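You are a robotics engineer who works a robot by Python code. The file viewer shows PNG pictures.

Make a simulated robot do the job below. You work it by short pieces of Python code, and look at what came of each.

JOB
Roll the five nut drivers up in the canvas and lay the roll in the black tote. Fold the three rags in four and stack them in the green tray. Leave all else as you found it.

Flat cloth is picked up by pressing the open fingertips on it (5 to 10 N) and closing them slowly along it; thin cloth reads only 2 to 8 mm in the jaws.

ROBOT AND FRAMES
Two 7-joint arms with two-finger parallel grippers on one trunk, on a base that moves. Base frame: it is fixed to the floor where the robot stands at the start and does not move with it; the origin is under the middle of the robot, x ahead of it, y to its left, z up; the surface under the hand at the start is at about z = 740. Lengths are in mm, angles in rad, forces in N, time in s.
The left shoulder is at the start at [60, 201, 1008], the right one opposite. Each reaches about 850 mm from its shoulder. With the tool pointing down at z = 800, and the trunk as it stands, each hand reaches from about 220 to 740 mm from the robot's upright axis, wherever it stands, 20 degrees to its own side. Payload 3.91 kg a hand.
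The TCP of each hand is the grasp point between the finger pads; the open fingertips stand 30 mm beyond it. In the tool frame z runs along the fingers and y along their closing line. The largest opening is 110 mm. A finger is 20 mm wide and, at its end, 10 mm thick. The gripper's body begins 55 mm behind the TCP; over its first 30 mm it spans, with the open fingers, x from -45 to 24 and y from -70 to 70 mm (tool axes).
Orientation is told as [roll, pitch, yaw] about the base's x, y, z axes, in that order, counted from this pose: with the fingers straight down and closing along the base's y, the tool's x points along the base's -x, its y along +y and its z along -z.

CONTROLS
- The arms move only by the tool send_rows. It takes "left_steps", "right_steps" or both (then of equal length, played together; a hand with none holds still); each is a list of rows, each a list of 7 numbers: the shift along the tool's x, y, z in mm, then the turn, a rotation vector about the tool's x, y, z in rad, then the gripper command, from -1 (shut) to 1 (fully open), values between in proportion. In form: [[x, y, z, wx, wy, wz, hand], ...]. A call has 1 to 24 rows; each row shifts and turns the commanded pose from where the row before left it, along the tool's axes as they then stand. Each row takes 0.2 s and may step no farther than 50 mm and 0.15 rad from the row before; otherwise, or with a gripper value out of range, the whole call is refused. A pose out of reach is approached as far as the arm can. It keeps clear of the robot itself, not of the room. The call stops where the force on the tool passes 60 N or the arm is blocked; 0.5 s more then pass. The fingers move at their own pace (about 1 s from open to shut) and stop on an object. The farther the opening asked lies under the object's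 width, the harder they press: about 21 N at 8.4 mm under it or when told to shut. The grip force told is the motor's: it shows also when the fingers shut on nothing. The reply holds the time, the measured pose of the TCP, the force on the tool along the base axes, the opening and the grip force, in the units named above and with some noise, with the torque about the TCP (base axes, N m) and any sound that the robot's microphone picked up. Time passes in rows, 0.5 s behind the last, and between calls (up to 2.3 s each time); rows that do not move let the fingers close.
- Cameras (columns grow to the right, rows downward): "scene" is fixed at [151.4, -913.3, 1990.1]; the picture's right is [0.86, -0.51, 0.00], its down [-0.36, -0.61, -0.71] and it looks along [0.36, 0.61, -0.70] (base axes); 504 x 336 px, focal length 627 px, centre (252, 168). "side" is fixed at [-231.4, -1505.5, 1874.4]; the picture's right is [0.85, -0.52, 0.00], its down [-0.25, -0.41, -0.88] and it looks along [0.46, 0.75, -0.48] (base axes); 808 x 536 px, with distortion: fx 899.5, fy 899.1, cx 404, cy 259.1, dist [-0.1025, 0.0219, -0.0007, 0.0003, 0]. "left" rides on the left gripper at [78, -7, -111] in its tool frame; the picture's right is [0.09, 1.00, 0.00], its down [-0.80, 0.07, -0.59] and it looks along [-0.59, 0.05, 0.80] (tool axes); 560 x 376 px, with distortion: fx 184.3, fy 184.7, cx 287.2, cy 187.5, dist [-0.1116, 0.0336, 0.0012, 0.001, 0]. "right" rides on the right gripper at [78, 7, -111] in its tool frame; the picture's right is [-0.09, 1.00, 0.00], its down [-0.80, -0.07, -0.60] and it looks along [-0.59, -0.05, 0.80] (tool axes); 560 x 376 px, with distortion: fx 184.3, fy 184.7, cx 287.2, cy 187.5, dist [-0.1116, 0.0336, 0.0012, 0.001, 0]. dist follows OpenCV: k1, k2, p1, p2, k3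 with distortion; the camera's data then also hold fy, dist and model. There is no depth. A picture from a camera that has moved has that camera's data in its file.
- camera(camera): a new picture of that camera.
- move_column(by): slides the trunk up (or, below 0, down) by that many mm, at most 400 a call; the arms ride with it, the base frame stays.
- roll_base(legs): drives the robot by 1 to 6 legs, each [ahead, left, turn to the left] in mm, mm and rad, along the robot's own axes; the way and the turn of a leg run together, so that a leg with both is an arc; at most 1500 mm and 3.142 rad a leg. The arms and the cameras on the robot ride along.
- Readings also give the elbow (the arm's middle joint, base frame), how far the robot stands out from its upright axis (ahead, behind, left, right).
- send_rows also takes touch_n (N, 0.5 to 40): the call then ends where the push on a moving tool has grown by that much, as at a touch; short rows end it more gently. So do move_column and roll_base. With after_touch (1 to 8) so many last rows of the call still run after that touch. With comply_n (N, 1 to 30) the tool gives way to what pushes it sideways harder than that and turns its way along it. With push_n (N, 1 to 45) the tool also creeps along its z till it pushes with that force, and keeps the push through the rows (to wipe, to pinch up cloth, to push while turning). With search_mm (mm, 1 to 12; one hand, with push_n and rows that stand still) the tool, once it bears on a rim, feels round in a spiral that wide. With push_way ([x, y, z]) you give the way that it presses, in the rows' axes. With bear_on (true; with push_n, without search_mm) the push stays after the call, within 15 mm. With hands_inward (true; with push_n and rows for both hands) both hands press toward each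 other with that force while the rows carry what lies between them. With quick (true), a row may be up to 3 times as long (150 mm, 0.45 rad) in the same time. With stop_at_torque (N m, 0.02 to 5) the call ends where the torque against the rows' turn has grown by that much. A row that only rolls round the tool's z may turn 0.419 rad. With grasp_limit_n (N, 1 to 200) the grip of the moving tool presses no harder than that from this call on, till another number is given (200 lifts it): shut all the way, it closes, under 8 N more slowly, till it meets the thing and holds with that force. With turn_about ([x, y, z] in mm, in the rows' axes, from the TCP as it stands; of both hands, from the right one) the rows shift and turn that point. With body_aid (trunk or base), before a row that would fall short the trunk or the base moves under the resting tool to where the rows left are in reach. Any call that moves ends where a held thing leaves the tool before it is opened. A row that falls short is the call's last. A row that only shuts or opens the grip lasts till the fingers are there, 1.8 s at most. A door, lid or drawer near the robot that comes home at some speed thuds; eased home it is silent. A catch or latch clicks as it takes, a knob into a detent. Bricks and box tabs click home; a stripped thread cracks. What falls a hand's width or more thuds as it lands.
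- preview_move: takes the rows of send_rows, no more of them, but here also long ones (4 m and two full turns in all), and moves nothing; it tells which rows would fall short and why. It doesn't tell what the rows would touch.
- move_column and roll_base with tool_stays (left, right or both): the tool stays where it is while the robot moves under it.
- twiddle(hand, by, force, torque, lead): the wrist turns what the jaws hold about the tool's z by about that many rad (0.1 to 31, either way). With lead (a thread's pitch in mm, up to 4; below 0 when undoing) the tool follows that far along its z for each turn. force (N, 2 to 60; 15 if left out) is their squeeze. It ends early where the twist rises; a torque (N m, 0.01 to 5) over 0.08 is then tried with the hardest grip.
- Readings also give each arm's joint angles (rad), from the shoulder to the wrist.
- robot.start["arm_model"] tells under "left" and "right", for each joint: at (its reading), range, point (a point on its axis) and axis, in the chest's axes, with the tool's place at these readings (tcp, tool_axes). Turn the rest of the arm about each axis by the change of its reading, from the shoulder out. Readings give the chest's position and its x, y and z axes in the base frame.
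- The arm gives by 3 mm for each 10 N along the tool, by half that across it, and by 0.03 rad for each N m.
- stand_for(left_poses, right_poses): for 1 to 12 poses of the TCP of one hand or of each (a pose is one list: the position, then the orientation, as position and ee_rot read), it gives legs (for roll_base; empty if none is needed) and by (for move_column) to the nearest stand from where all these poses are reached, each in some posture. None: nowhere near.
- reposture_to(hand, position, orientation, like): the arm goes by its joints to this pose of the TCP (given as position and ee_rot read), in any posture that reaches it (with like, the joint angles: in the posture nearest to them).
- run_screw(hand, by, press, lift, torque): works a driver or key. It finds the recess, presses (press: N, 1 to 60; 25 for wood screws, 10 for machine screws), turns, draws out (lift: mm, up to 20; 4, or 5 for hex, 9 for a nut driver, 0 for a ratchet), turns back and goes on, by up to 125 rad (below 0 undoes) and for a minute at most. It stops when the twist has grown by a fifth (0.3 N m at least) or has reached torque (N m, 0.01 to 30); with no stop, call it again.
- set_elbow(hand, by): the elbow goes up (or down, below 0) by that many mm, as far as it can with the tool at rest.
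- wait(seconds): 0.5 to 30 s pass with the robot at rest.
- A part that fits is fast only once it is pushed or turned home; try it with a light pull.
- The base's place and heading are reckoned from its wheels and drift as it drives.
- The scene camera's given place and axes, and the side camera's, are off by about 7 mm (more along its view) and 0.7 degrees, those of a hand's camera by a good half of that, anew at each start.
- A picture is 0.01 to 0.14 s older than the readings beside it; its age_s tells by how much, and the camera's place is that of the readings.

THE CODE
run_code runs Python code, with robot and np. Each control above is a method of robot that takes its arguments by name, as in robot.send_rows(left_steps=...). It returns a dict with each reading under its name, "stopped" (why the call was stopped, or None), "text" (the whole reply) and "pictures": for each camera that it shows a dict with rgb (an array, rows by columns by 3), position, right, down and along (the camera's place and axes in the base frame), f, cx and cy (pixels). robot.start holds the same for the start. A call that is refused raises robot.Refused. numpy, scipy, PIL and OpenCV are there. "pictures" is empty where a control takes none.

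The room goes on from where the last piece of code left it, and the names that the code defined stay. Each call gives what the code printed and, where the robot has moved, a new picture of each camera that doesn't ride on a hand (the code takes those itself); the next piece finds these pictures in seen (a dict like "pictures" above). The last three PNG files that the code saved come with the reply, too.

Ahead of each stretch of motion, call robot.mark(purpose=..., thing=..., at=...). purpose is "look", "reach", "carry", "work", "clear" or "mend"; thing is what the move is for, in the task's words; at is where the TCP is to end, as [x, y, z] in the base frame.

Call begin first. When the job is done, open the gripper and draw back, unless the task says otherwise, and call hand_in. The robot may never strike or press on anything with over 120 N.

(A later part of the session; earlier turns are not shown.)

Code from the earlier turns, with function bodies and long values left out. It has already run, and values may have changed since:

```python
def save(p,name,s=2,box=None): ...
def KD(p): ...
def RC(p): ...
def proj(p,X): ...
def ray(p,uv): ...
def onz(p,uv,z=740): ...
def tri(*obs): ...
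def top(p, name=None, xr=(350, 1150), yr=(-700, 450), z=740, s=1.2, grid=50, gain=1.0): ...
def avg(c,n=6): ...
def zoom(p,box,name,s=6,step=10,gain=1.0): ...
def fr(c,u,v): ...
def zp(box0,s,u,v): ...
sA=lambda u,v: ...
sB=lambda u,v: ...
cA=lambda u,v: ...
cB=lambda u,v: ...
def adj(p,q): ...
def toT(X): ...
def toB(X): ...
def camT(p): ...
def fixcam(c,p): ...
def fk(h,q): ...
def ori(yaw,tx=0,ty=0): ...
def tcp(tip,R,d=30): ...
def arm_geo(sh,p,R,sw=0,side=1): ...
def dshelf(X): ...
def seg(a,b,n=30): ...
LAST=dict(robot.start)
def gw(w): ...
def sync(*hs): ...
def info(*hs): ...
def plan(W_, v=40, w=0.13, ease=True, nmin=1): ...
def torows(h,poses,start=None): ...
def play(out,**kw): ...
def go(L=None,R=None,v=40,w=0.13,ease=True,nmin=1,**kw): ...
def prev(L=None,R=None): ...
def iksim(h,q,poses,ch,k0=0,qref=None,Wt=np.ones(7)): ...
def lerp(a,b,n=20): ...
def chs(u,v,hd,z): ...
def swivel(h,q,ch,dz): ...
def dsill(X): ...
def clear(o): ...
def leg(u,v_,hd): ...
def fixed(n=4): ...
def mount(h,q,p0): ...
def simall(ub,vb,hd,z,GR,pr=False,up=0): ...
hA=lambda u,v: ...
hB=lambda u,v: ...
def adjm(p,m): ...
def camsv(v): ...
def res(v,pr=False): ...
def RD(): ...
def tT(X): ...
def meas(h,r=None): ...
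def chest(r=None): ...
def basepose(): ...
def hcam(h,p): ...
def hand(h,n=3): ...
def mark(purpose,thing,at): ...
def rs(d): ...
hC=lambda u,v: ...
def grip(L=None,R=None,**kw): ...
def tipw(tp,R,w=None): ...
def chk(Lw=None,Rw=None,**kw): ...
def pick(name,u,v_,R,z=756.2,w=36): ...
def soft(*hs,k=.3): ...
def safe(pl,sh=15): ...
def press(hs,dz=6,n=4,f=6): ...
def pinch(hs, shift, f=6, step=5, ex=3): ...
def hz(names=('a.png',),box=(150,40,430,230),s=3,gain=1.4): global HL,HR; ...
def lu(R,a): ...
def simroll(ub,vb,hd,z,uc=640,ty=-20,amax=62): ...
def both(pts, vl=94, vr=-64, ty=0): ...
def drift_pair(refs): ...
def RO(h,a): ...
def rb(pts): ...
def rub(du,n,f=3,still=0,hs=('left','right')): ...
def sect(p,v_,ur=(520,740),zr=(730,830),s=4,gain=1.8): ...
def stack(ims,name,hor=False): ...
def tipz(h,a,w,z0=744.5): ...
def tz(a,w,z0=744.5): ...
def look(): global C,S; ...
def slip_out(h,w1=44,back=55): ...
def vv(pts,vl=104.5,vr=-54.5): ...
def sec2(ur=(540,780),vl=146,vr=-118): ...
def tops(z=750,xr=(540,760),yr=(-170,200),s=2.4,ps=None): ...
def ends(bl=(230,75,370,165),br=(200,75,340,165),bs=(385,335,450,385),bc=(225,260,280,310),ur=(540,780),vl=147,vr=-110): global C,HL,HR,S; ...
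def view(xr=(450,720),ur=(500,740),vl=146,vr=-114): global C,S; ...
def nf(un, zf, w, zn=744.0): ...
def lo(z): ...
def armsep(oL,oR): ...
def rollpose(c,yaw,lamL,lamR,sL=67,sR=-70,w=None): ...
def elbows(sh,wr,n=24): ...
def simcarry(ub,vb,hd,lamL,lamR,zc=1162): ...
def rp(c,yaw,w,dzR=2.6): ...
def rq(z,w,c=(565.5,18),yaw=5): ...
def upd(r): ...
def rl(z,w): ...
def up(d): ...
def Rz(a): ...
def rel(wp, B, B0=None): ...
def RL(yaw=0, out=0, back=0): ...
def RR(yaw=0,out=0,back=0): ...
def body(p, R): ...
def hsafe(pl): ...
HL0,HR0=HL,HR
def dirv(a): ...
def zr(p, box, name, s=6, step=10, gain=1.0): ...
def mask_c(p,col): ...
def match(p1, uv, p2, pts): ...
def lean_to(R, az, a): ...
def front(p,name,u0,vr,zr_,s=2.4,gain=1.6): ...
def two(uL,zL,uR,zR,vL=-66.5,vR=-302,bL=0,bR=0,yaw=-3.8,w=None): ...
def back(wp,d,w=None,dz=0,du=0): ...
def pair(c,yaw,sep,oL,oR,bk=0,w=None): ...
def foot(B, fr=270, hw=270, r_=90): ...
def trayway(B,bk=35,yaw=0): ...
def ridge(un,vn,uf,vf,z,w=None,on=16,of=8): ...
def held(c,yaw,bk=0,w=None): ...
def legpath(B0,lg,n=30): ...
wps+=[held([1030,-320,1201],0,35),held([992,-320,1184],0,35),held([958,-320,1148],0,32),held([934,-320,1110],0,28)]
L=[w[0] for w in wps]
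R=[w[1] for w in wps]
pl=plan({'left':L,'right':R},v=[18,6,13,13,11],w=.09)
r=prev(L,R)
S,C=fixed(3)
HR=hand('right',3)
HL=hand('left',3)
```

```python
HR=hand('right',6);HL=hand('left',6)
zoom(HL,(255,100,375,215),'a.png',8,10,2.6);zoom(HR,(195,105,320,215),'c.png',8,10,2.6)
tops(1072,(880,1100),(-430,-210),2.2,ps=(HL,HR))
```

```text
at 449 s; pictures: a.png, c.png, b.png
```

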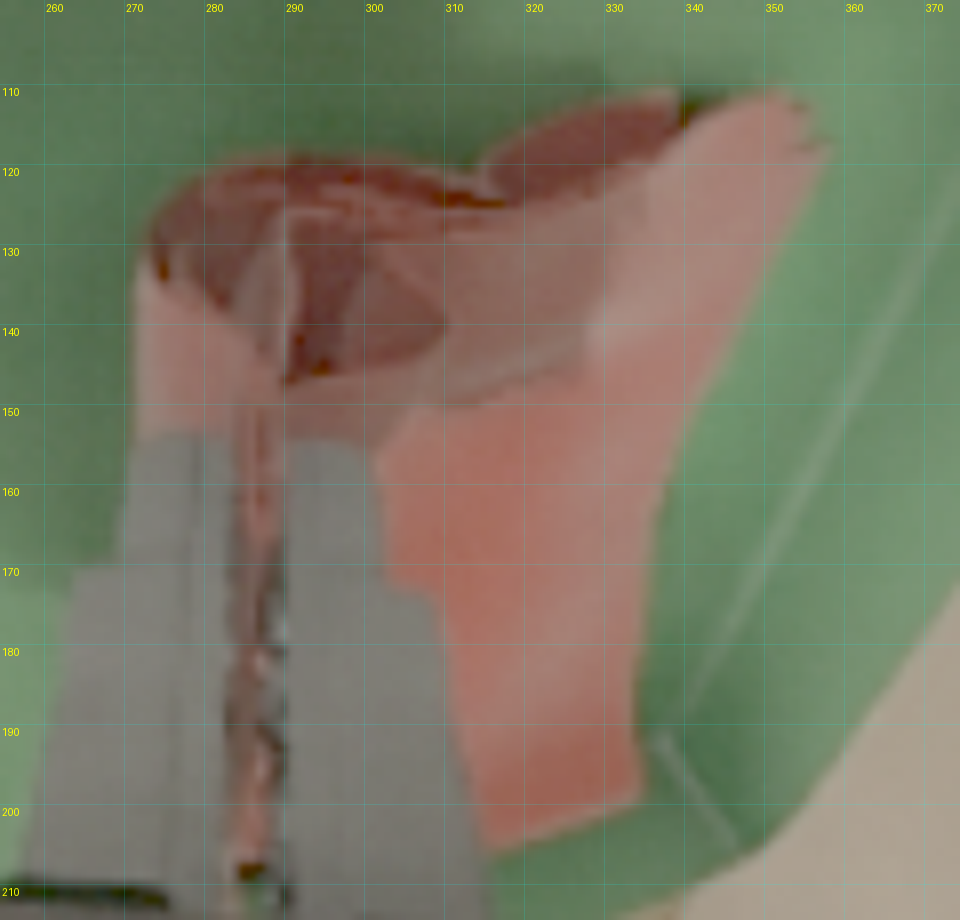

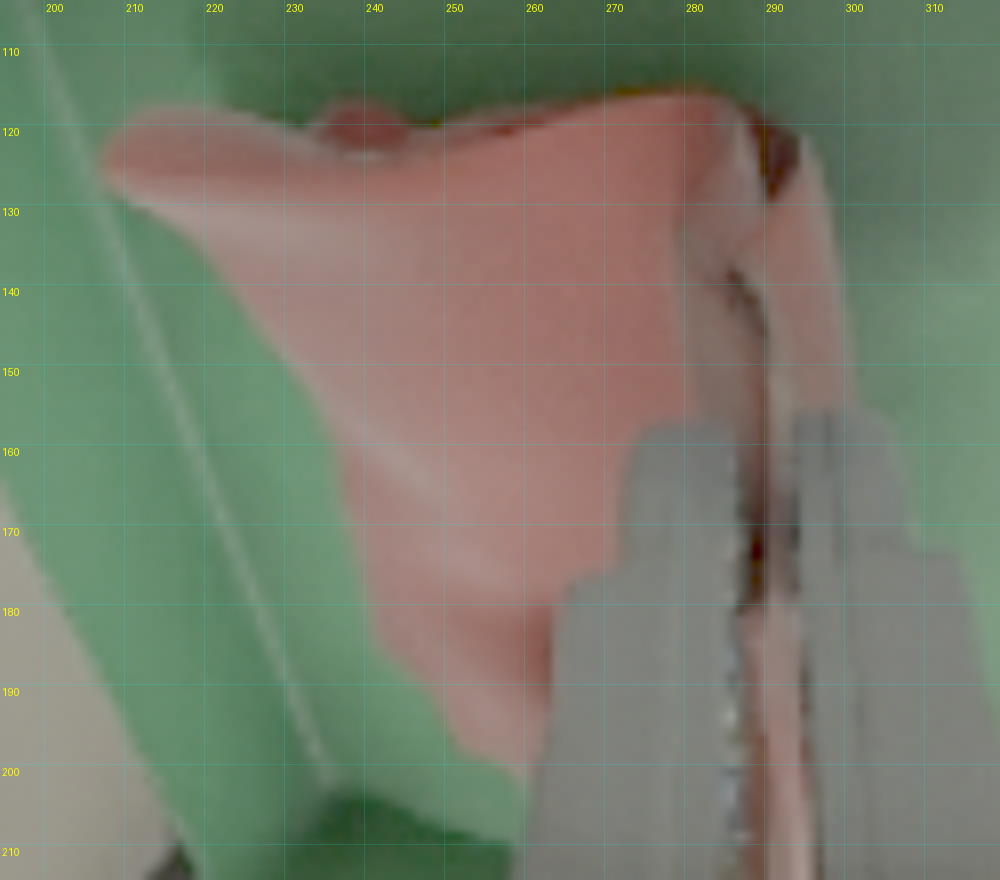

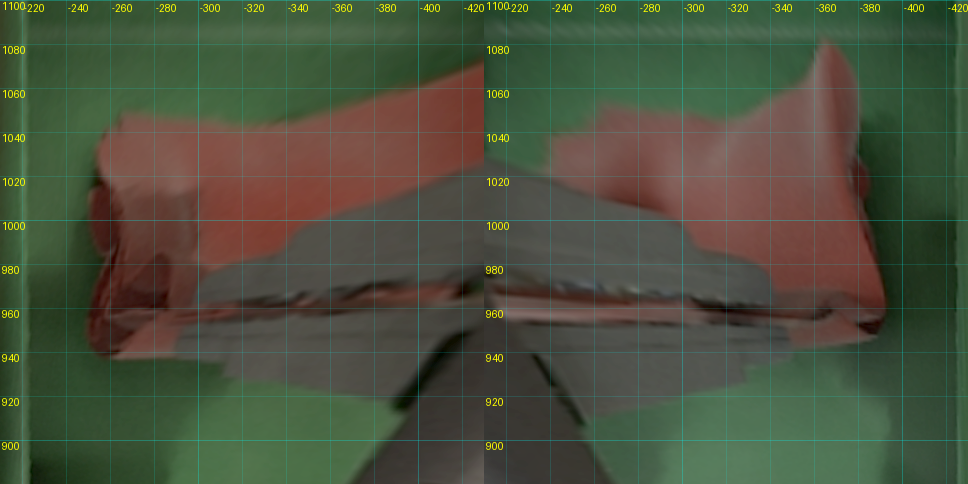

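```python
a,b=held([918,-320,1083],0,25)
mark('carry','red rag',b[0])
go([a],[b],v=9);info()
mark('clear','red rag',back(b,110)[0])
grip(L=18,R=18)
L=[back(a,40,24),back(a,110,30)];R=[back(b,40,24),back(b,105,30)]
pl=plan({'left':L,'right':R},v=[12,24]);hsafe(pl);play(pl);info()
S,C=fixed(3); HR=hand('right',4);HL=hand('left',4)
tops(1072,(860,1100),(-440,-200),2.0)
zoom(S,(560,170,740,290),'a.png',6,10,1.8)
```

```text
left tcp [ 905.7 -261.8 1108.6] tip [ 918.  -270.2 1082.6] err [-2.2 -0.3  3.9] 0.5 F [-2.9  0.2  8.7] w 4.0 gf 20.9 elb [ 638.    8. 1428.] q [-0.79  0.79 -0.28  1.47 -0.34  0.61 -0.6 ]
right tcp [ 902.2 -373.7 1114.5] tip [ 914.8 -369.7 1087.6] err [-1.2  0.7  0.1] 0.3 F [ 0.3 -0.1  0.1] w 5.3 gf 2.1 elb [ 527. -416. 1421.] q [ 0.08  0.49  0.18  1.56 -0.3   0.73 -1.66]
t 450.9 stopped None {}
left hand to shelf+bins 0.0 lowest body z 1120.0 max v -97.0
right hand to shelf+bins 0.0 lowest body z 1134.0 max v -337.0
hand-hand 50.0
left tcp [ 862.7 -230.5 1200.6] tip [ 875.1 -238.9 1174.6] err [-0.4  0.6  0.1] 0.4 F [0.5 0.5 0.3] w 28.8 gf 0.0 elb [ 594.   67. 1463.] q [-0.89  0.55 -0.28  1.52 -0.36  0.82 -0.59]
right tcp [ 858.7 -388.6 1209.2] tip [ 871.3 -384.4 1182.3] err [-1.   0.4  0.5] 0.4 F [0.3 0.1 0. ] w 30.8 gf 0.1 elb [ 463. -407. 1447.] q [ 0.1   0.28  0.22  1.52 -0.23  0.98 -1.71]
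t 454.8 stopped None {}
at 455 s; pictures: scene, side, b.png, a.png
```

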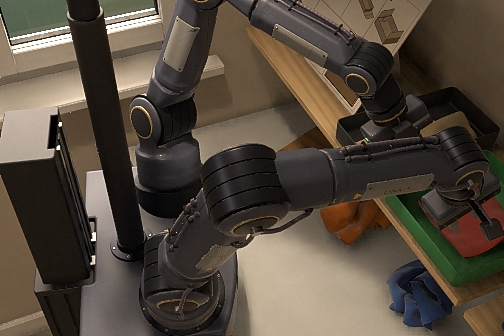

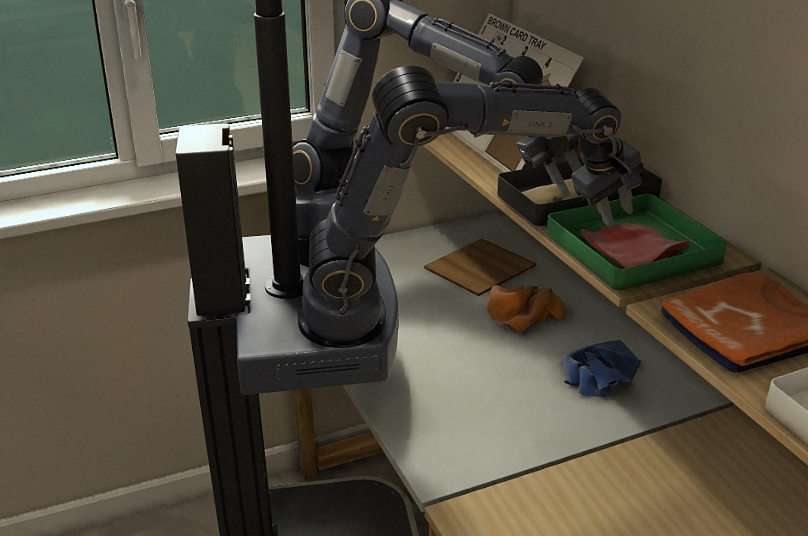

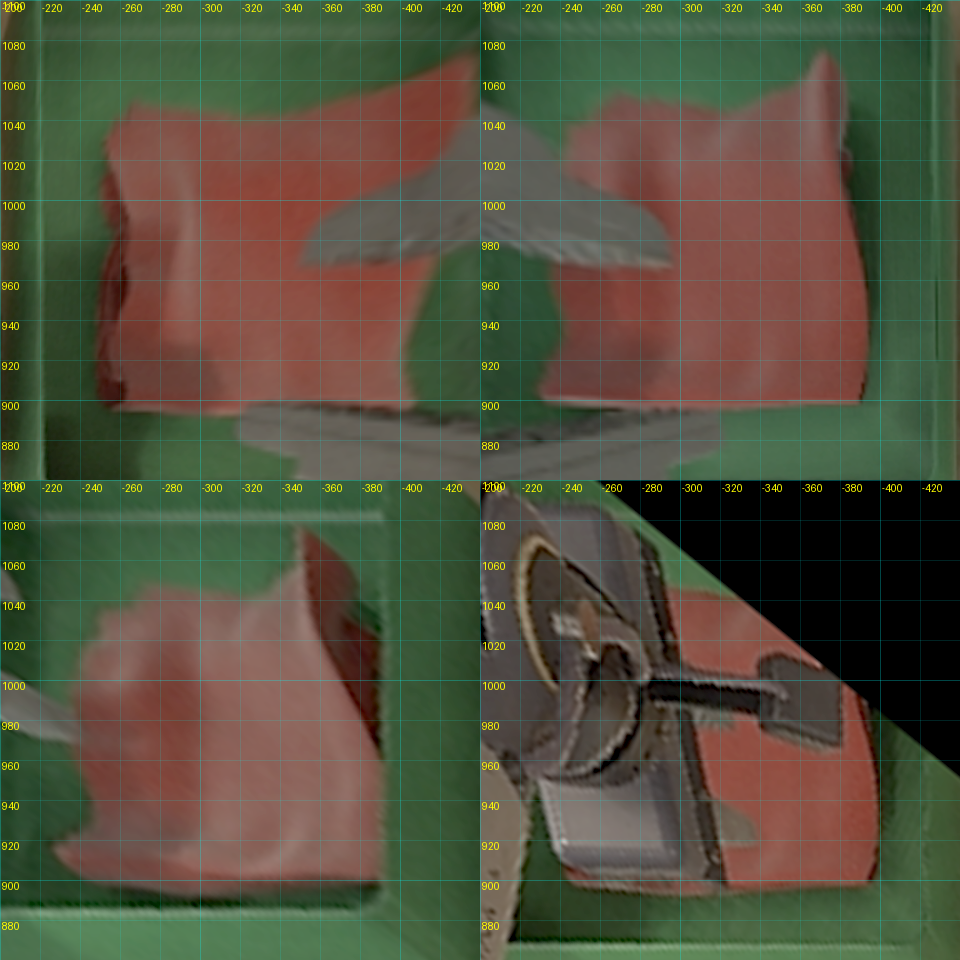

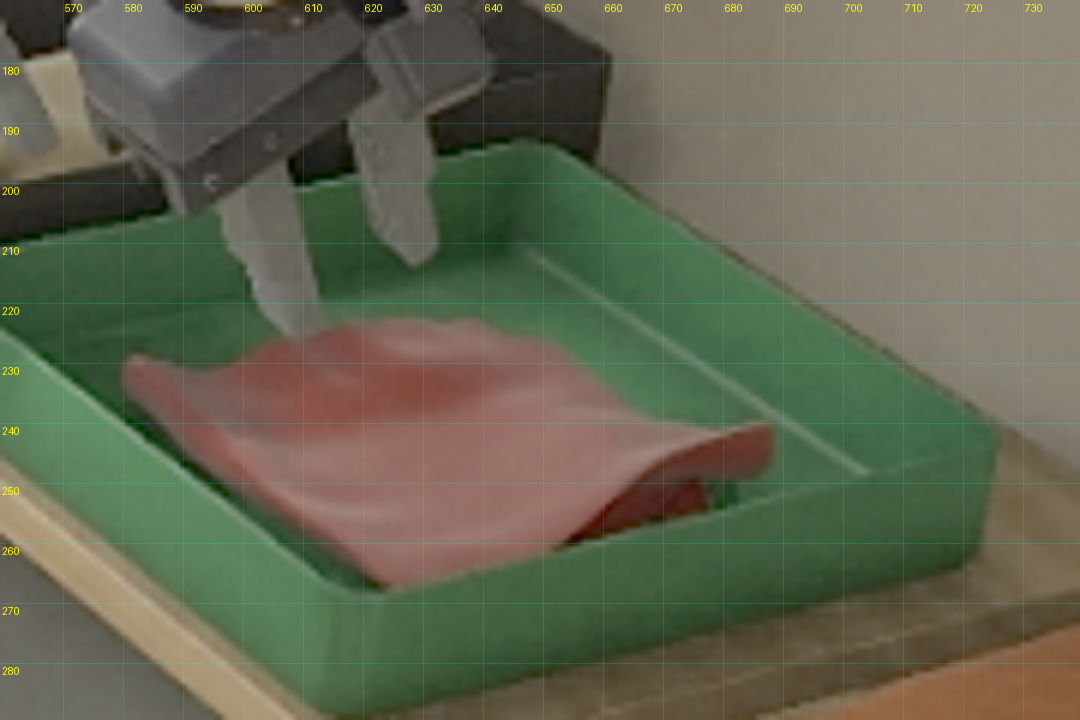

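```python
zoom(HR,(180,90,330,215),'a.png',7,10,2.4);zoom(HL,(250,90,400,215),'c.png',7,10,2.4)
Xa=onz(HR,proj(HR,np.array([[1076,-372,1072.]])),1072);uvR=proj(HR,np.array([[1076,-372,1072.]]))[0];uvL=proj(HL,np.array([[1072,-437,1072.]]))[0]
print(tri((S,(688,241)),(HR,uvR),(HL,uvL)))
print(tri((S,(580,229)),(HR,proj(HR,np.array([[901,-229,1072.]]))[0])))
```

```text
(array([1037.4, -390.9, 1101.3]), [3.5, 4.4, 1.7])
(array([ 896.3, -245.5, 1084.8]), [1.4, 1.4])
at 455 s; pictures: a.png, c.png
```

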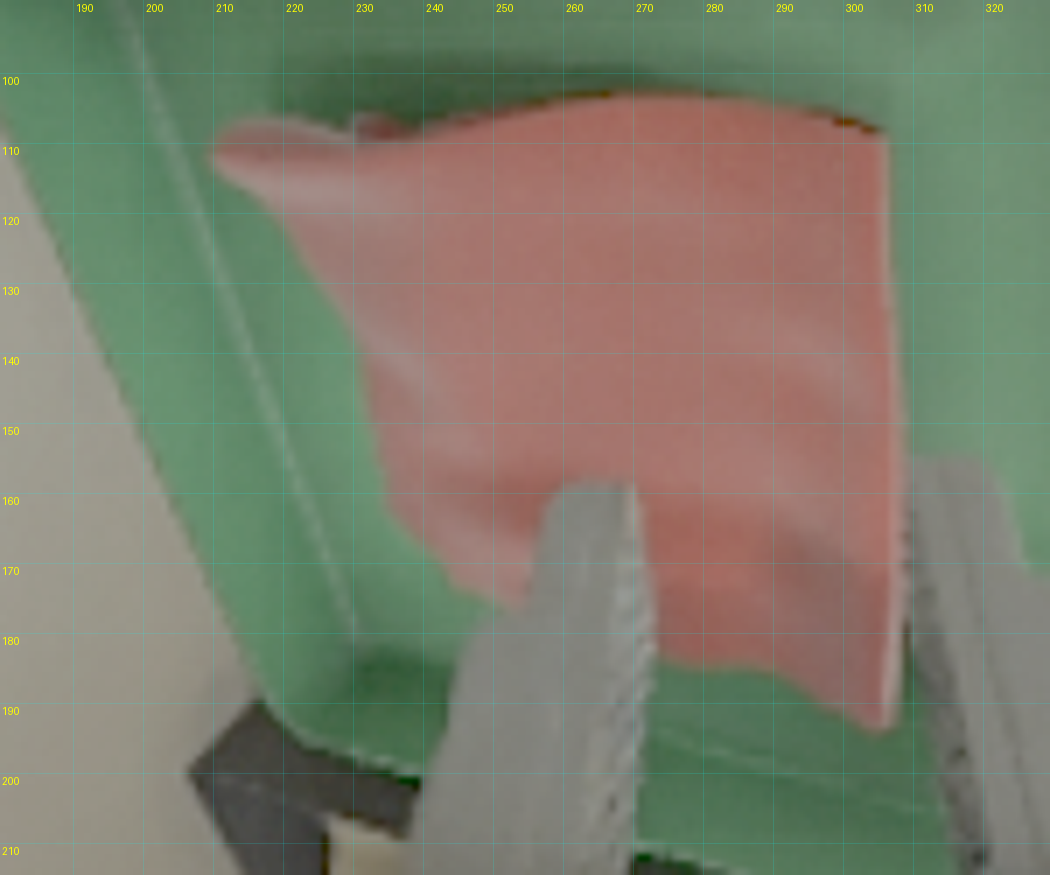

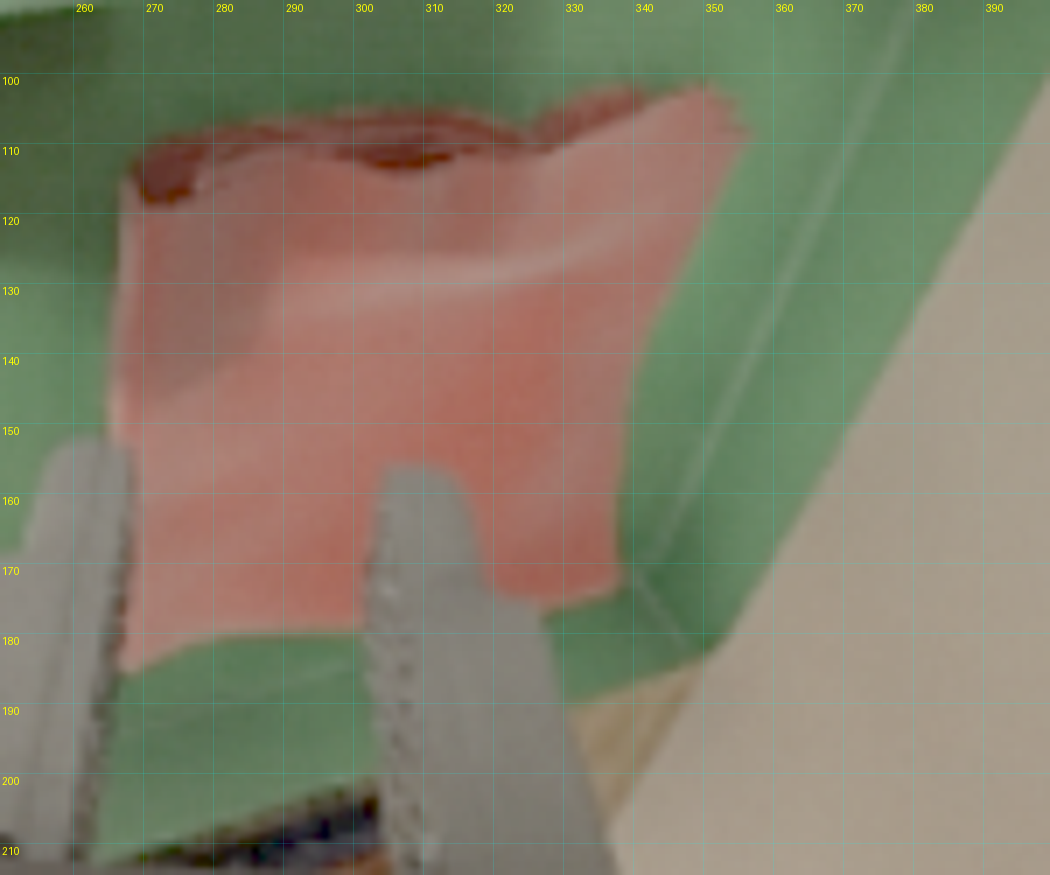

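```python
Rp=RR(0,6,17)
R=[tipw([985,-384,1150],Rp,10),tipw([1018,-383,1112],Rp,6),tipw([1020,-383,1086],Rp,6)]
pl=plan({'right':R},v=[28,18,9]);safe(pl);r=prev(None,R)
assert 'every row' in r['text']
mark('work','red rag',R[-1][0])
play(pl);soft('right')
press(['right'],3,2,7);info('right')
mark('clear','red rag',tcp([900,-385,1180],Rp))
go(R=[tipw([1012,-383,1115],Rp,6),tipw([900,-385,1180],RR(0,6,22),30)],v=[14,28]);info('right')
S,C=fixed(3); HR=hand('right',4);HL=hand('left',4)
tops(1078,(860,1100),(-440,-200),2.0)
zoom(S,(560,170,740,290),'a.png',6,10,1.8)
```

```text
right 11 {'shelf': 205, 'elbv': -392, 'sill': 681, 'err': 0, 'elb': [642.0, -395.0, 1343.0], 'q': [-0.02, 0.9, 0.17, 0.85, -0.36, 1.17, -1.66]}
every row is in reach
right tcp [1013.2 -385.5 1107.6] tip [1021.9 -382.3 1079.1] err [0. 0. 0.] 0.1 F [ 0.3 -0.1  0.4] w 5.7 gf 0.1 elb [ 641. -396. 1343.] q [-0.02  0.9   0.17  0.86 -0.36  1.16 -1.65]
t 458.8 stopped None {}
right tcp [ 888.5 -388.2 1207.2] tip [ 899.7 -385.1 1179.5] err [-0.4 -0.1 -0.5] 0.1 F [ 0.   0.  -0.1] w 30.8 gf 0.1 elb [ 499. -406. 1437.] q [ 0.04  0.39  0.21  1.38 -0.31  1.06 -1.64]
t 461.3 stopped None {}
at 461 s; pictures: scene, side, b.png, a.png
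```

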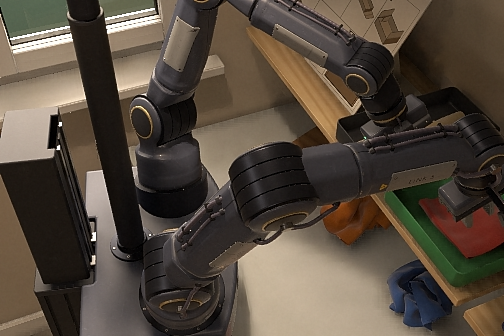

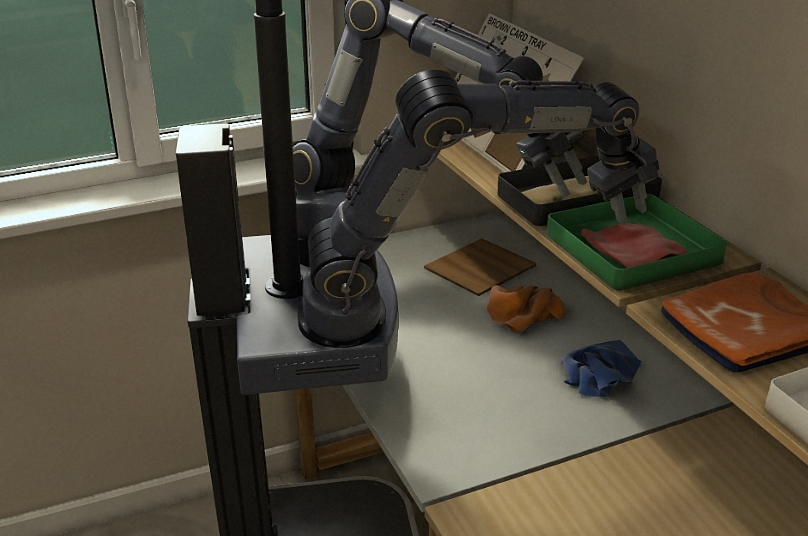

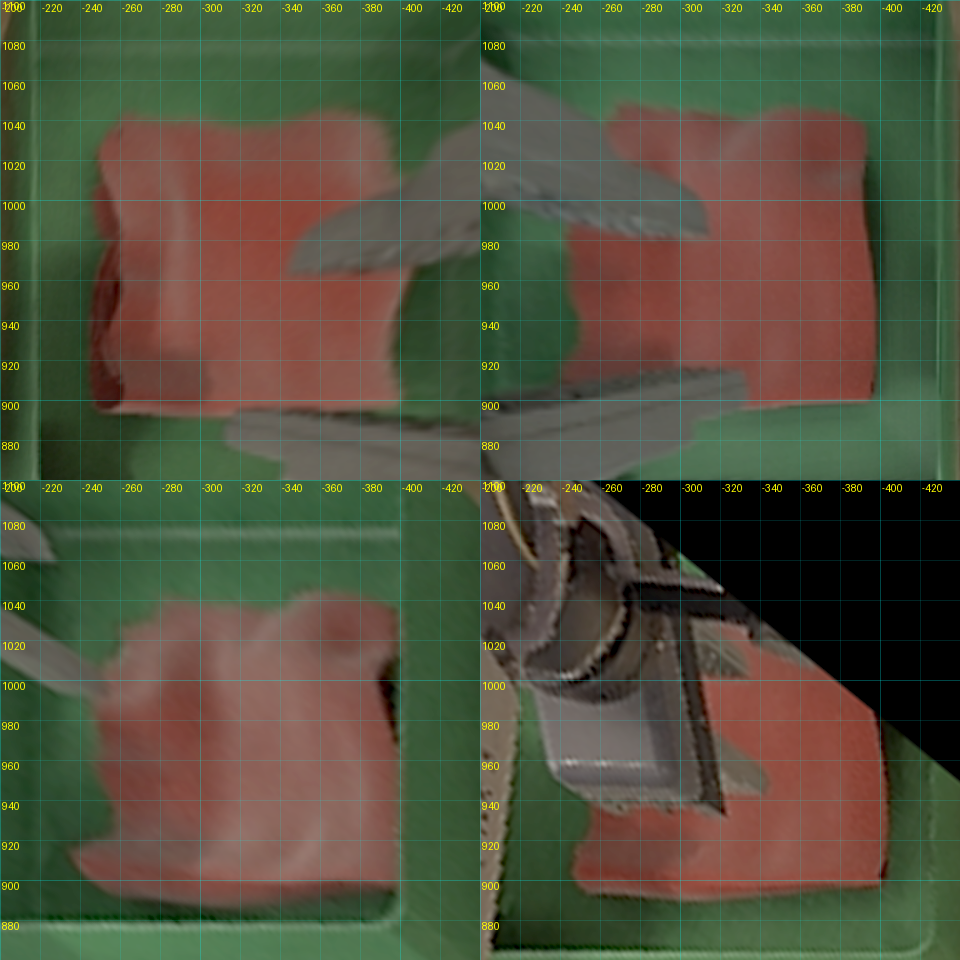

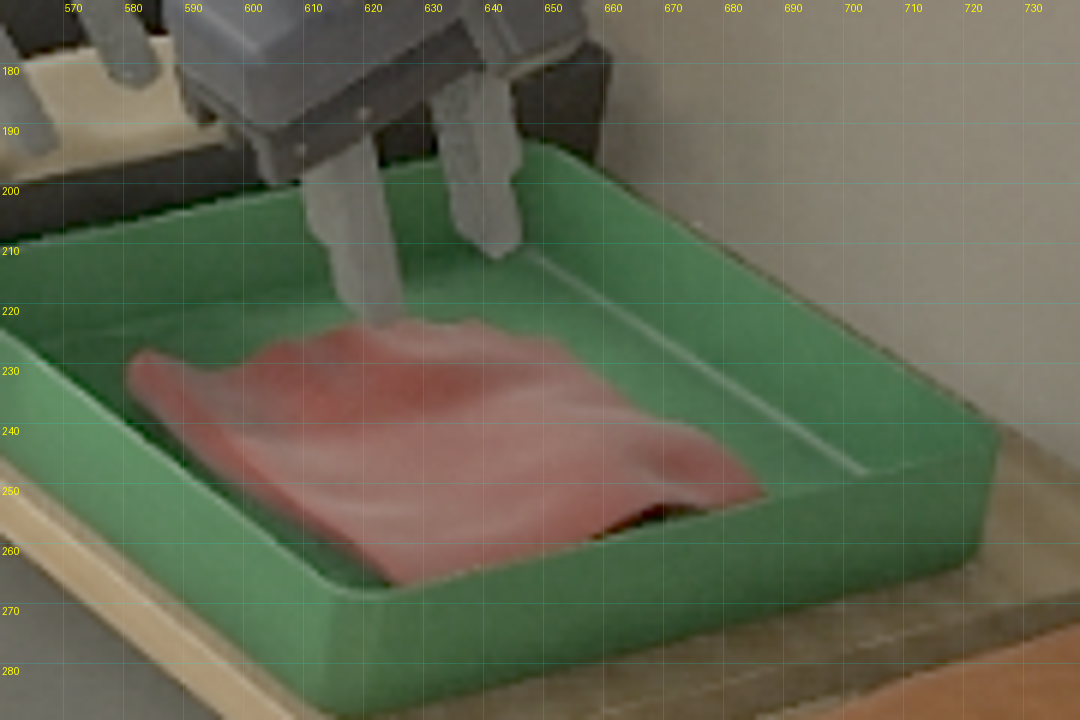

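```python
S,C=fixed(10)
zoom(S,(550,330,650,405),'a.png',11,10,2.0)
zoom(C,(375,250,465,336),'b.png',10,10,2.0)
zoom(HL0,(390,0,560,145),'c.png',6,10,2.0)
```

```text
at 461 s; pictures: a.png, b.png, c.png
```

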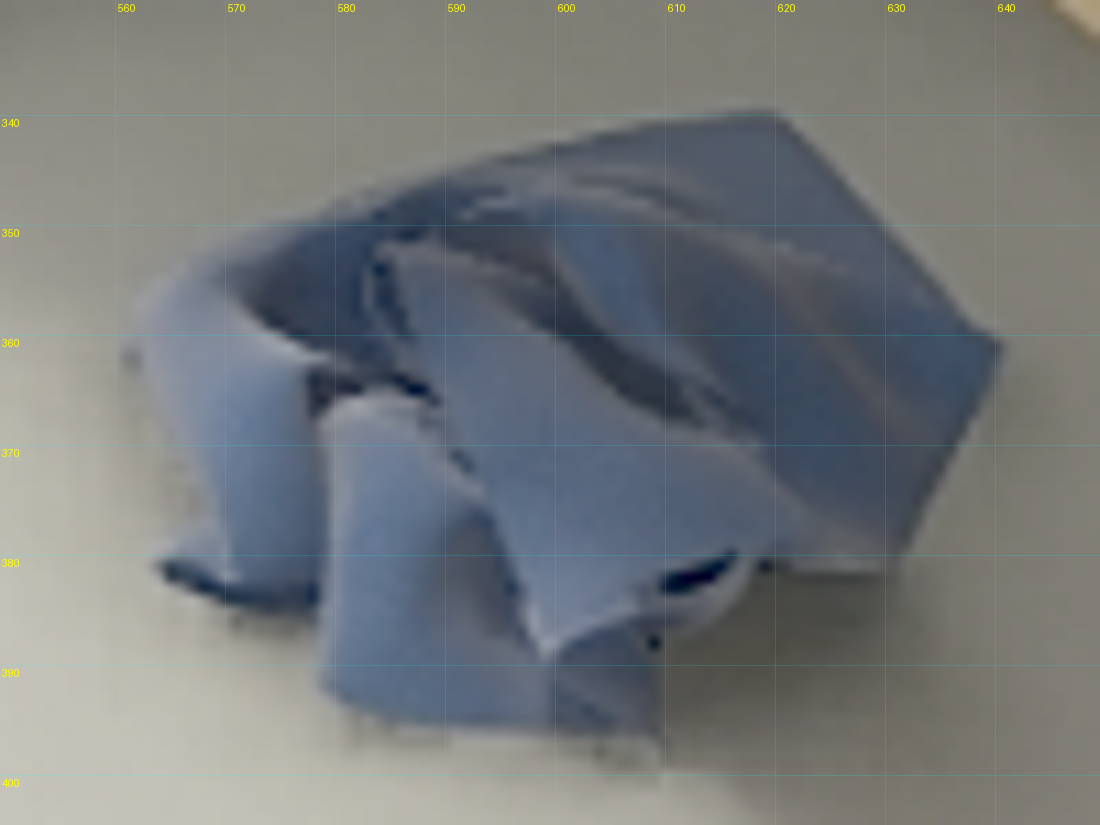

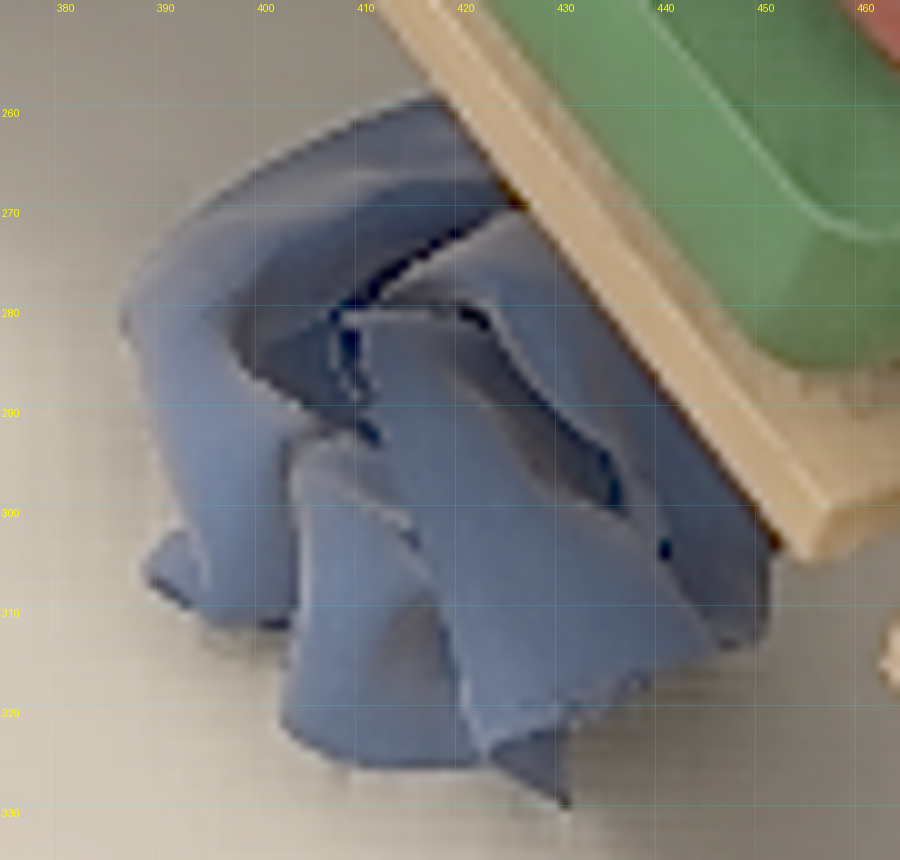

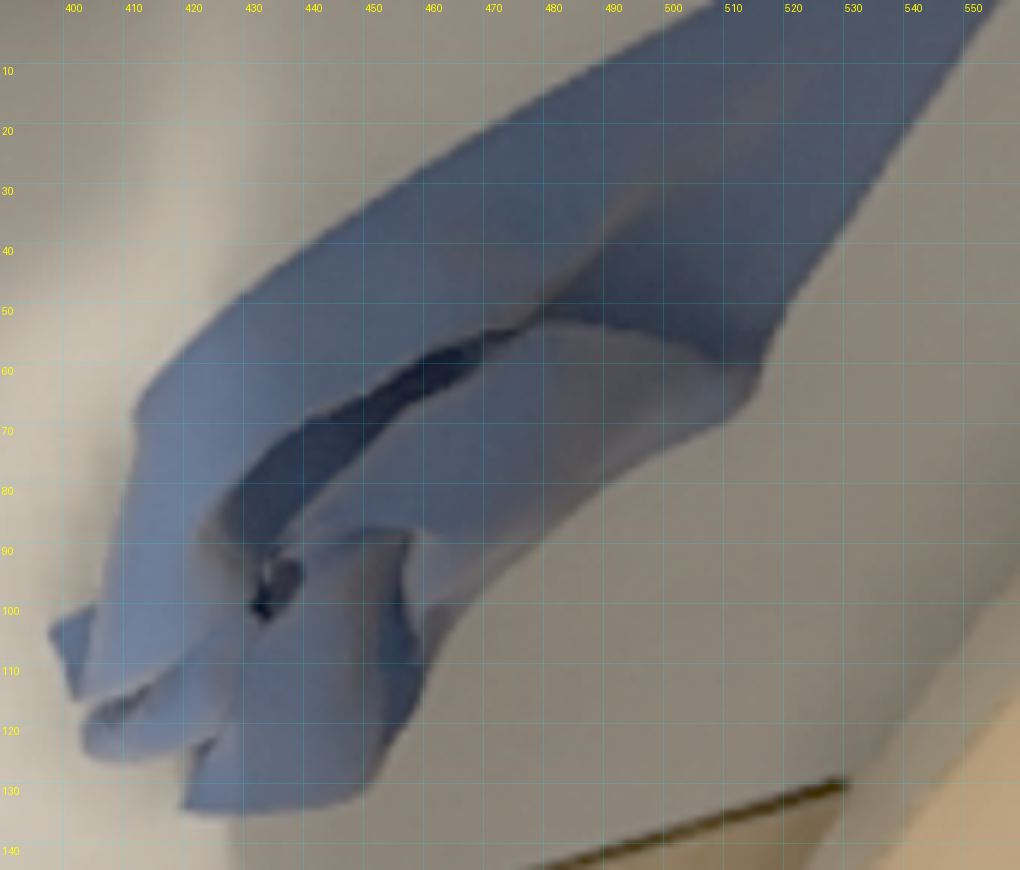

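```python
for nm,a,b,c_ in (('top',(599.3,389),(423,324.5),(420,134)),('nearleft',(564,381),(389,307),(398,105)),('top far end',(584,351),(408,280),(433,92)),('top right',(622,378),(446,314),(451,131))):
    print(nm,tri((S,a),(C,b),(HL0,c_)),tri((S,a),(C,b))[0])
print(tri((S,(609.5,399)),(C,(431,330))),onz(S,np.array([[619,340],[640.5,361],[631,381.]]),742))
zoom(HR0,(125,160,215,240),'a.png',11,10,2.0)
```

```text
top (array([ 914.1, -345.1,  759.8]), [1.8, 1.7, 2.3]) [ 911.6 -349.   765.6]
nearleft (array([ 880.6, -266.6,  737.6]), [1.7, 0.6, 1.9]) [ 879.6 -269.   741. ]
top far end (array([ 935.6, -244. ,  780.9]), [6.4, 3.1, 9.5]) [ 937.5 -246.9  786.3]
top right (array([ 967. , -350.1,  776.2]), [2.0, 2.2, 0.4]) [ 964.6 -352.6  779.7]
(array([ 935.3, -355.8,  737.1]), [0.1, 0.1]) [[1074.23357846 -191.67156715  742.        ]
 [1069.41823159 -278.10936752  742.        ]
 [1007.54196652 -328.82035219  742.        ]]
at 461 s; pictures: a.png
```

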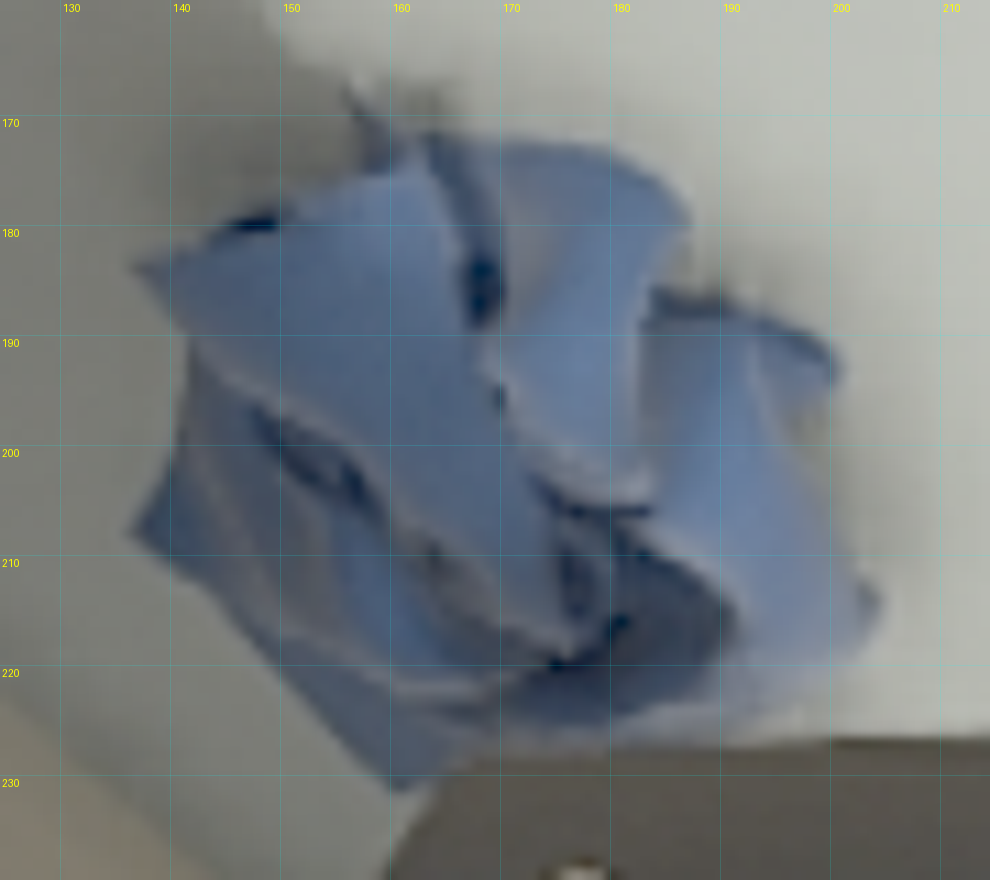

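```python
Rg=RR(-8,0,50);cb=np.array([912,-347,764.]);gb=cb+18*dirv(82)
R=[tipw([790,-370,1150],RR(-4,4,25),30),tipw([750,-345,1000],RR(-8,0,35),30),tipw([790,-325,860],RR(-8,0,47),30),tipw(gb-65*Rg[:,2]+[0,0,5],Rg,30)]
L=[tipw([780,-190,1150],RL(0,16,15),34),tipw([730,-140,1050],RL(5,20,8),40),tipw([722,-125,960],RL(10,24,3),45),tipw([722,-120,930],RL(12,25,0),50)]
pl=plan({'left':L,'right':R},v=[35,38,38,25],w=.12);hsafe(pl);safe(pl);r=prev(L,R)
print(armsep(*[iksim(h,LAST[h+'_joint angles'],[(x,y) for x,y,_ in pl[h]],chest()) for h in pl]))
```

```text
left hand to shelf+bins 32.0 lowest body z 997.0 max v 42.0
right hand to shelf+bins 27.0 lowest body z 812.0 max v -238.0
hand-hand 97.0
left 17 {'shelf': 117, 'elbv': 146, 'sill': 310, 'err': 0, 'elb': [679.0, 103.0, 1428.0], 'q': [-0.39, 0.63, -0.04, 2.34, -0.11, -0.02, -0.69]}
right 17 {'shelf': 122, 'elbv': -384, 'sill': 681, 'err': 28, 'elb': [644.0, -495.0, 1199.0], 'q': [0.44, 1.25, 0.36, 2.04, -2.86, 1.02, 0.7]}
Traceback (most recent call last):
  File "code187", line 4, in <module>
    pl=plan({'left':L,'right':R},v=[35,38,38,25],w=.12);hsafe(pl);safe(pl);r=prev(L,R)
                                                                  ~~~~^^^^
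  File "code30", line 8, in safe
    assert c['shelf']>sh and c['sill']>15 and c['err']<3,'unsafe'
           ^^^^^^^^^^^^^^^^^^^^^^^^^^^^^^^^^^^^^^^^^^^^^
AssertionError: unsafe
at 461 s; pictures: none, as the robot has not moved
```

```python
def prevpl(pl):
    r=robot.preview_move(**{h+'_steps':torows(h,pl[h][:24]) for h in pl});print(r['text'][:700]);return r
r=prevpl(pl)
o=iksim('right',LAST['right_joint angles'],[(x,y) for x,y,_ in pl['right']],chest())
for x in o[::2]:print(x[0].round(2),x[1][3].round(),round(x[2]))
for Wt in ([1,1,1,1,.2,1,.5],[1,1,1,1,.05,1,1]):
    o=iksim('right',LAST['right_joint angles'],[(x,y) for x,y,_ in pl['right']],chest(),Wt=np.array(Wt));print(clear(o))
```

```text
right hand would fall short: row 13, 14, 15, 16 (row 13: joint 5 at its end (1 is at the shoulder); short by 12.0 mm and 0.017 rad; another posture of the arm reaches the last pose; with body_aid the robot looks for a place from which the rows are in reach)
[ 0.04  0.34  0.21  1.46 -0.31  1.03 -1.62] [ 482. -405. 1443.] 0
[ 0.06  0.13  0.19  1.78 -0.32  0.88 -1.56] [ 414. -392. 1459.] 0
[ 0.06  0.03  0.18  2.02 -0.4   0.69 -1.44] [ 383. -384. 1462.] 0
[ 0.04  0.08  0.13  2.29 -0.88  0.35 -0.94] [ 399. -388. 1461.] 0
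[ 0.07  0.33  0.11  2.45 -2.37  0.39  0.55] [ 480. -407. 1442.] 0
[ 0.26  0.76  0.22  2.44 -2.83  0.84  0.87] [ 584. -457. 1355.] 0
[ 0.38  1.05  0.27  2.32 -2.86  1.08  0.83] [ 627. -488. 1264.] 23
[ 0.43  1.19  0.31  2.17 -2.86  1.08  0.76] [ 638. -496. 1218.] 28
[ 0.44  1.25  0.36  2.04 -2.86  1.02  0.7 ] [ 644. -495. 1199.] 25
{'shelf': 130, 'elbv': -349, 'sill': 681, 'err': 24, 'elb': [597.0, -542.0, 1133.0], 'q': [0.69, 1.38, 0.62, 2.04, -2.86, 1.07, 0.36]}
{'shelf': 130, 'elbv': -3, 'sill': 396, 'err': 1, 'elb': [619.0, -18.0, 1084.0], 'q': [-1.03, 2.06, -1.19, 2.04, -0.15, -1.03, -0.09]}
at 461 s; pictures: scene, side
```

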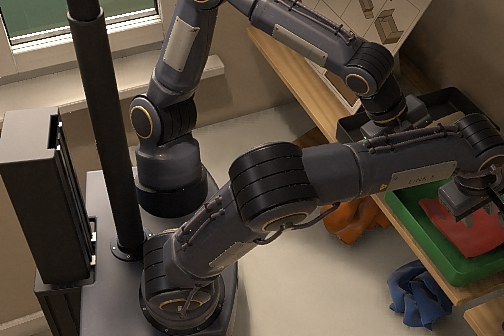

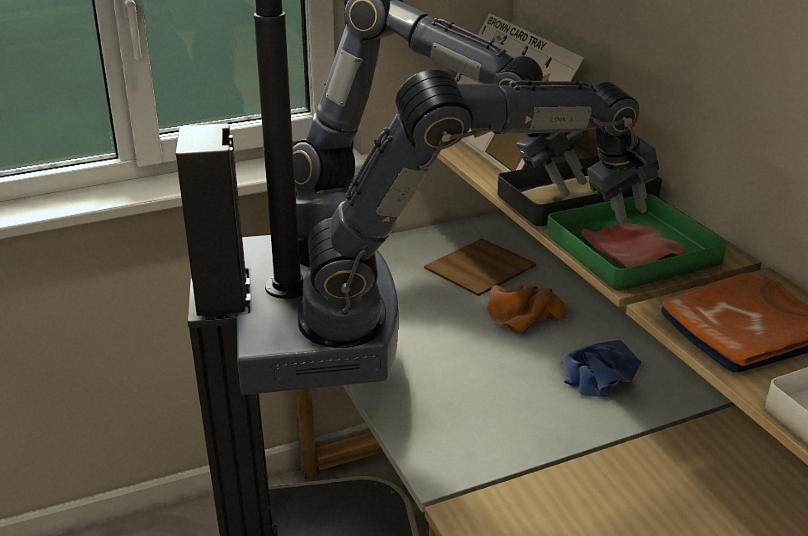

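```python
F=(150,-170,0)
nR=tipw([585,-335,930],RR(-5,10,22),30);nL=tipw([490,-125,960],RL(5,20,0),50)
R=[tipw([800,-365,1150],RR(-8,8,22),30),tipw([778,-335,1040],RR(-14,10,22),30),rel(nR,F)]
L=[tipw([780,-190,1150],RL(-3,16,15),34),tipw([735,-120,1060],RL(-6,18,6),42),rel(nL,F)]
pl=plan({'left':L,'right':R},v=[35,38,30],w=.12);hsafe(pl);safe(pl);r=prevpl(pl)
oR=iksim('right',LAST['right_joint angles'],[(x,y) for x,y,_ in pl['right']],chest())
for yw,ou in ((-8,0),(-8,8),(0,0),(5,0)):
    Rg=RR(yw,ou,50);pre=tipw(gb-65*Rg[:,2],Rg);fin=tipw(gb+25*Rg[:,2],Rg)
    o=iksim('right',oR[-1][0],lerp(nR,pre,15)+lerp(pre,fin,5),chs(*F,1145));print(yw,ou,clear(o),[round(x[0][5],2) for x in o[::3]],[round(x[0][4],1) for x in o[::3]])
```

```text
left hand to shelf+bins 27.0 lowest body z 1032.0 max v 58.0
right hand to shelf+bins 3.0 lowest body z 978.0 max v -261.0
hand-hand 96.0
left 11 {'shelf': 110, 'elbv': 160, 'sill': 310, 'err': 0, 'elb': [655.0, 131.0, 1442.0], 'q': [-0.37, 0.51, -0.08, 2.23, 0.09, 0.37, -1.27]}
right 11 {'shelf': 137, 'elbv': -340, 'sill': 681, 'err': 0, 'elb': [561.0, -340.0, 1433.0], 'q': [-0.38, 0.58, -0.43, 2.23, -0.87, -0.04, -0.65]}
every row is in reach
-8 0 {'shelf': 120, 'elbv': -199, 'sill': 607, 'err': 0, 'elb': [527.0, -260.0, 1106.0], 'q': [-0.28, 1.8, -0.92, 0.78, -0.22, -0.05, -0.58]} [np.float64(-0.04), np.float64(-0.23), np.float64(-0.32), np.float64(-0.35), np.float64(-0.32), np.float64(-0.27), np.float64(-0.13)] [np.float64(-0.9), np.float64(-0.7), np.float64(-0.6), np.float64(-0.4), np.float64(-0.3), np.float64(-0.2), np.float64(-0.2)]
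-8 8 {'shelf': 120, 'elbv': -254, 'sill': 666, 'err': 0, 'elb': [540.0, -303.0, 1124.0], 'q': [-0.17, 1.7, -0.69, 0.81, -0.44, -0.19, -0.64]} [np.float64(-0.04), np.float64(-0.24), np.float64(-0.36), np.float64(-0.43), np.float64(-0.45), np.float64(-0.43), np.float64(-0.27)] [np.float64(-0.9), np.float64(-0.8), np.float64(-0.7), np.float64(-0.5), np.float64(-0.4), np.float64(-0.3), np.float64(-0.4)]
0 0 {'shelf': 119, 'elbv': -236, 'sill': 647, 'err': 0, 'elb': [537.0, -291.0, 1121.0], 'q': [-0.2, 1.72, -0.75, 0.8, -0.42, -0.16, -0.67]} [np.float64(-0.04), np.float64(-0.23), np.float64(-0.35), np.float64(-0.41), np.float64(-0.42), np.float64(-0.4), np.float64(-0.24)] [np.float64(-0.9), np.float64(-0.8), np.float64(-0.6), np.float64(-0.5), np.float64(-0.4), np.float64(-0.3), np.float64(-0.4)]
5 0 {'shelf': 118, 'elbv': -263, 'sill': 676, 'err': 0, 'elb': [542.0, -313.0, 1126.0], 'q': [-0.14, 1.69, -0.65, 0.81, -0.6, -0.2, -0.69]} [np.float64(-0.04), np.float64(-0.24), np.float64(-0.36), np.float64(-0.43), np.float64(-0.46), np.float64(-0.46), np.float64(-0.28)] [np.float64(-0.9), np.float64(-0.8), np.float64(-0.7), np.float64(-0.6), np.float64(-0.5), np.float64(-0.4), np.float64(-0.5)]
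at 461 s; pictures: scene, side
```

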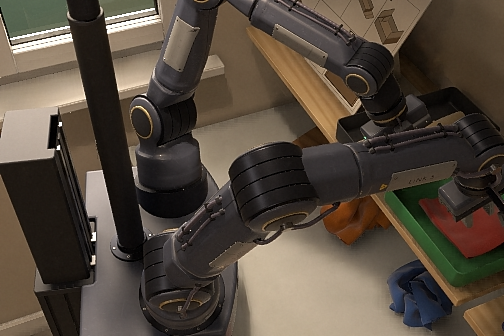

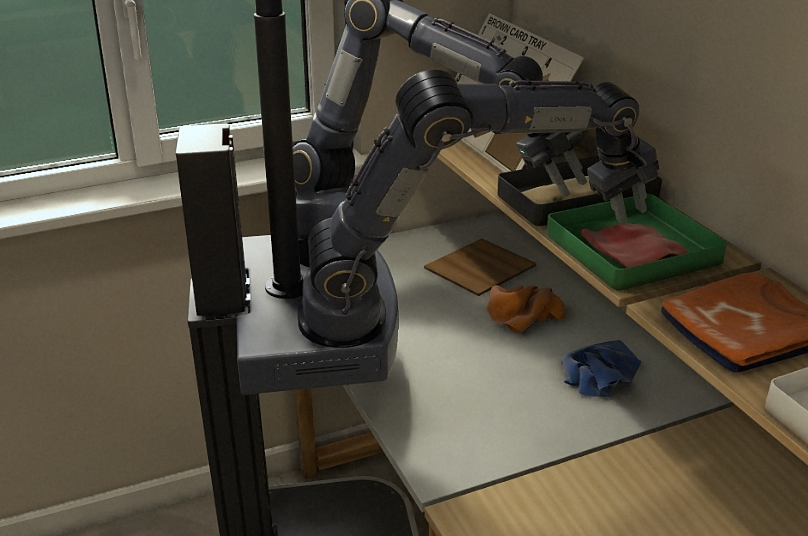

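```python
lg=leg(*F);print(min(foot(b,245,245) for b in legpath(basepose(),lg)))
mark('reach','blue rag',[715,-350,1205])
upd(robot.roll_base(legs=[lg]));sync();info();print(basepose())
S,C=fixed(3); HR=hand('right',4);HL=hand('left',4)
tops(740,(440,1100),(-500,120),0.8)
```

```text
60.99732231721845
left tcp [ 653.5 -228.3 1200.3] tip [ 667.4 -233.6 1174.2] err [0. 0. 0.] 0.0 F [ 0.6 -0.2  0.5] w 28.8 gf 0.1 elb [ 325.   -0. 1462.] q [-0.89  0.56 -0.28  1.52 -0.36  0.82 -0.59]
right tcp [ 714.7 -375.4 1206.9] tip [ 724.9 -369.8 1179.2] err [0. 0. 0.] 0.0 F [0.4 0.2 0. ] w 30.8 gf 0.2 elb [ 340. -482. 1437.] q [ 0.04  0.39  0.21  1.38 -0.31  1.06 -1.64]
t 463.8 stopped None {}
(np.float64(151.15589375399585), np.float64(-165.7399686247285), np.float64(-0.46369198123123745))
at 464 s; pictures: scene, side, b.png
```

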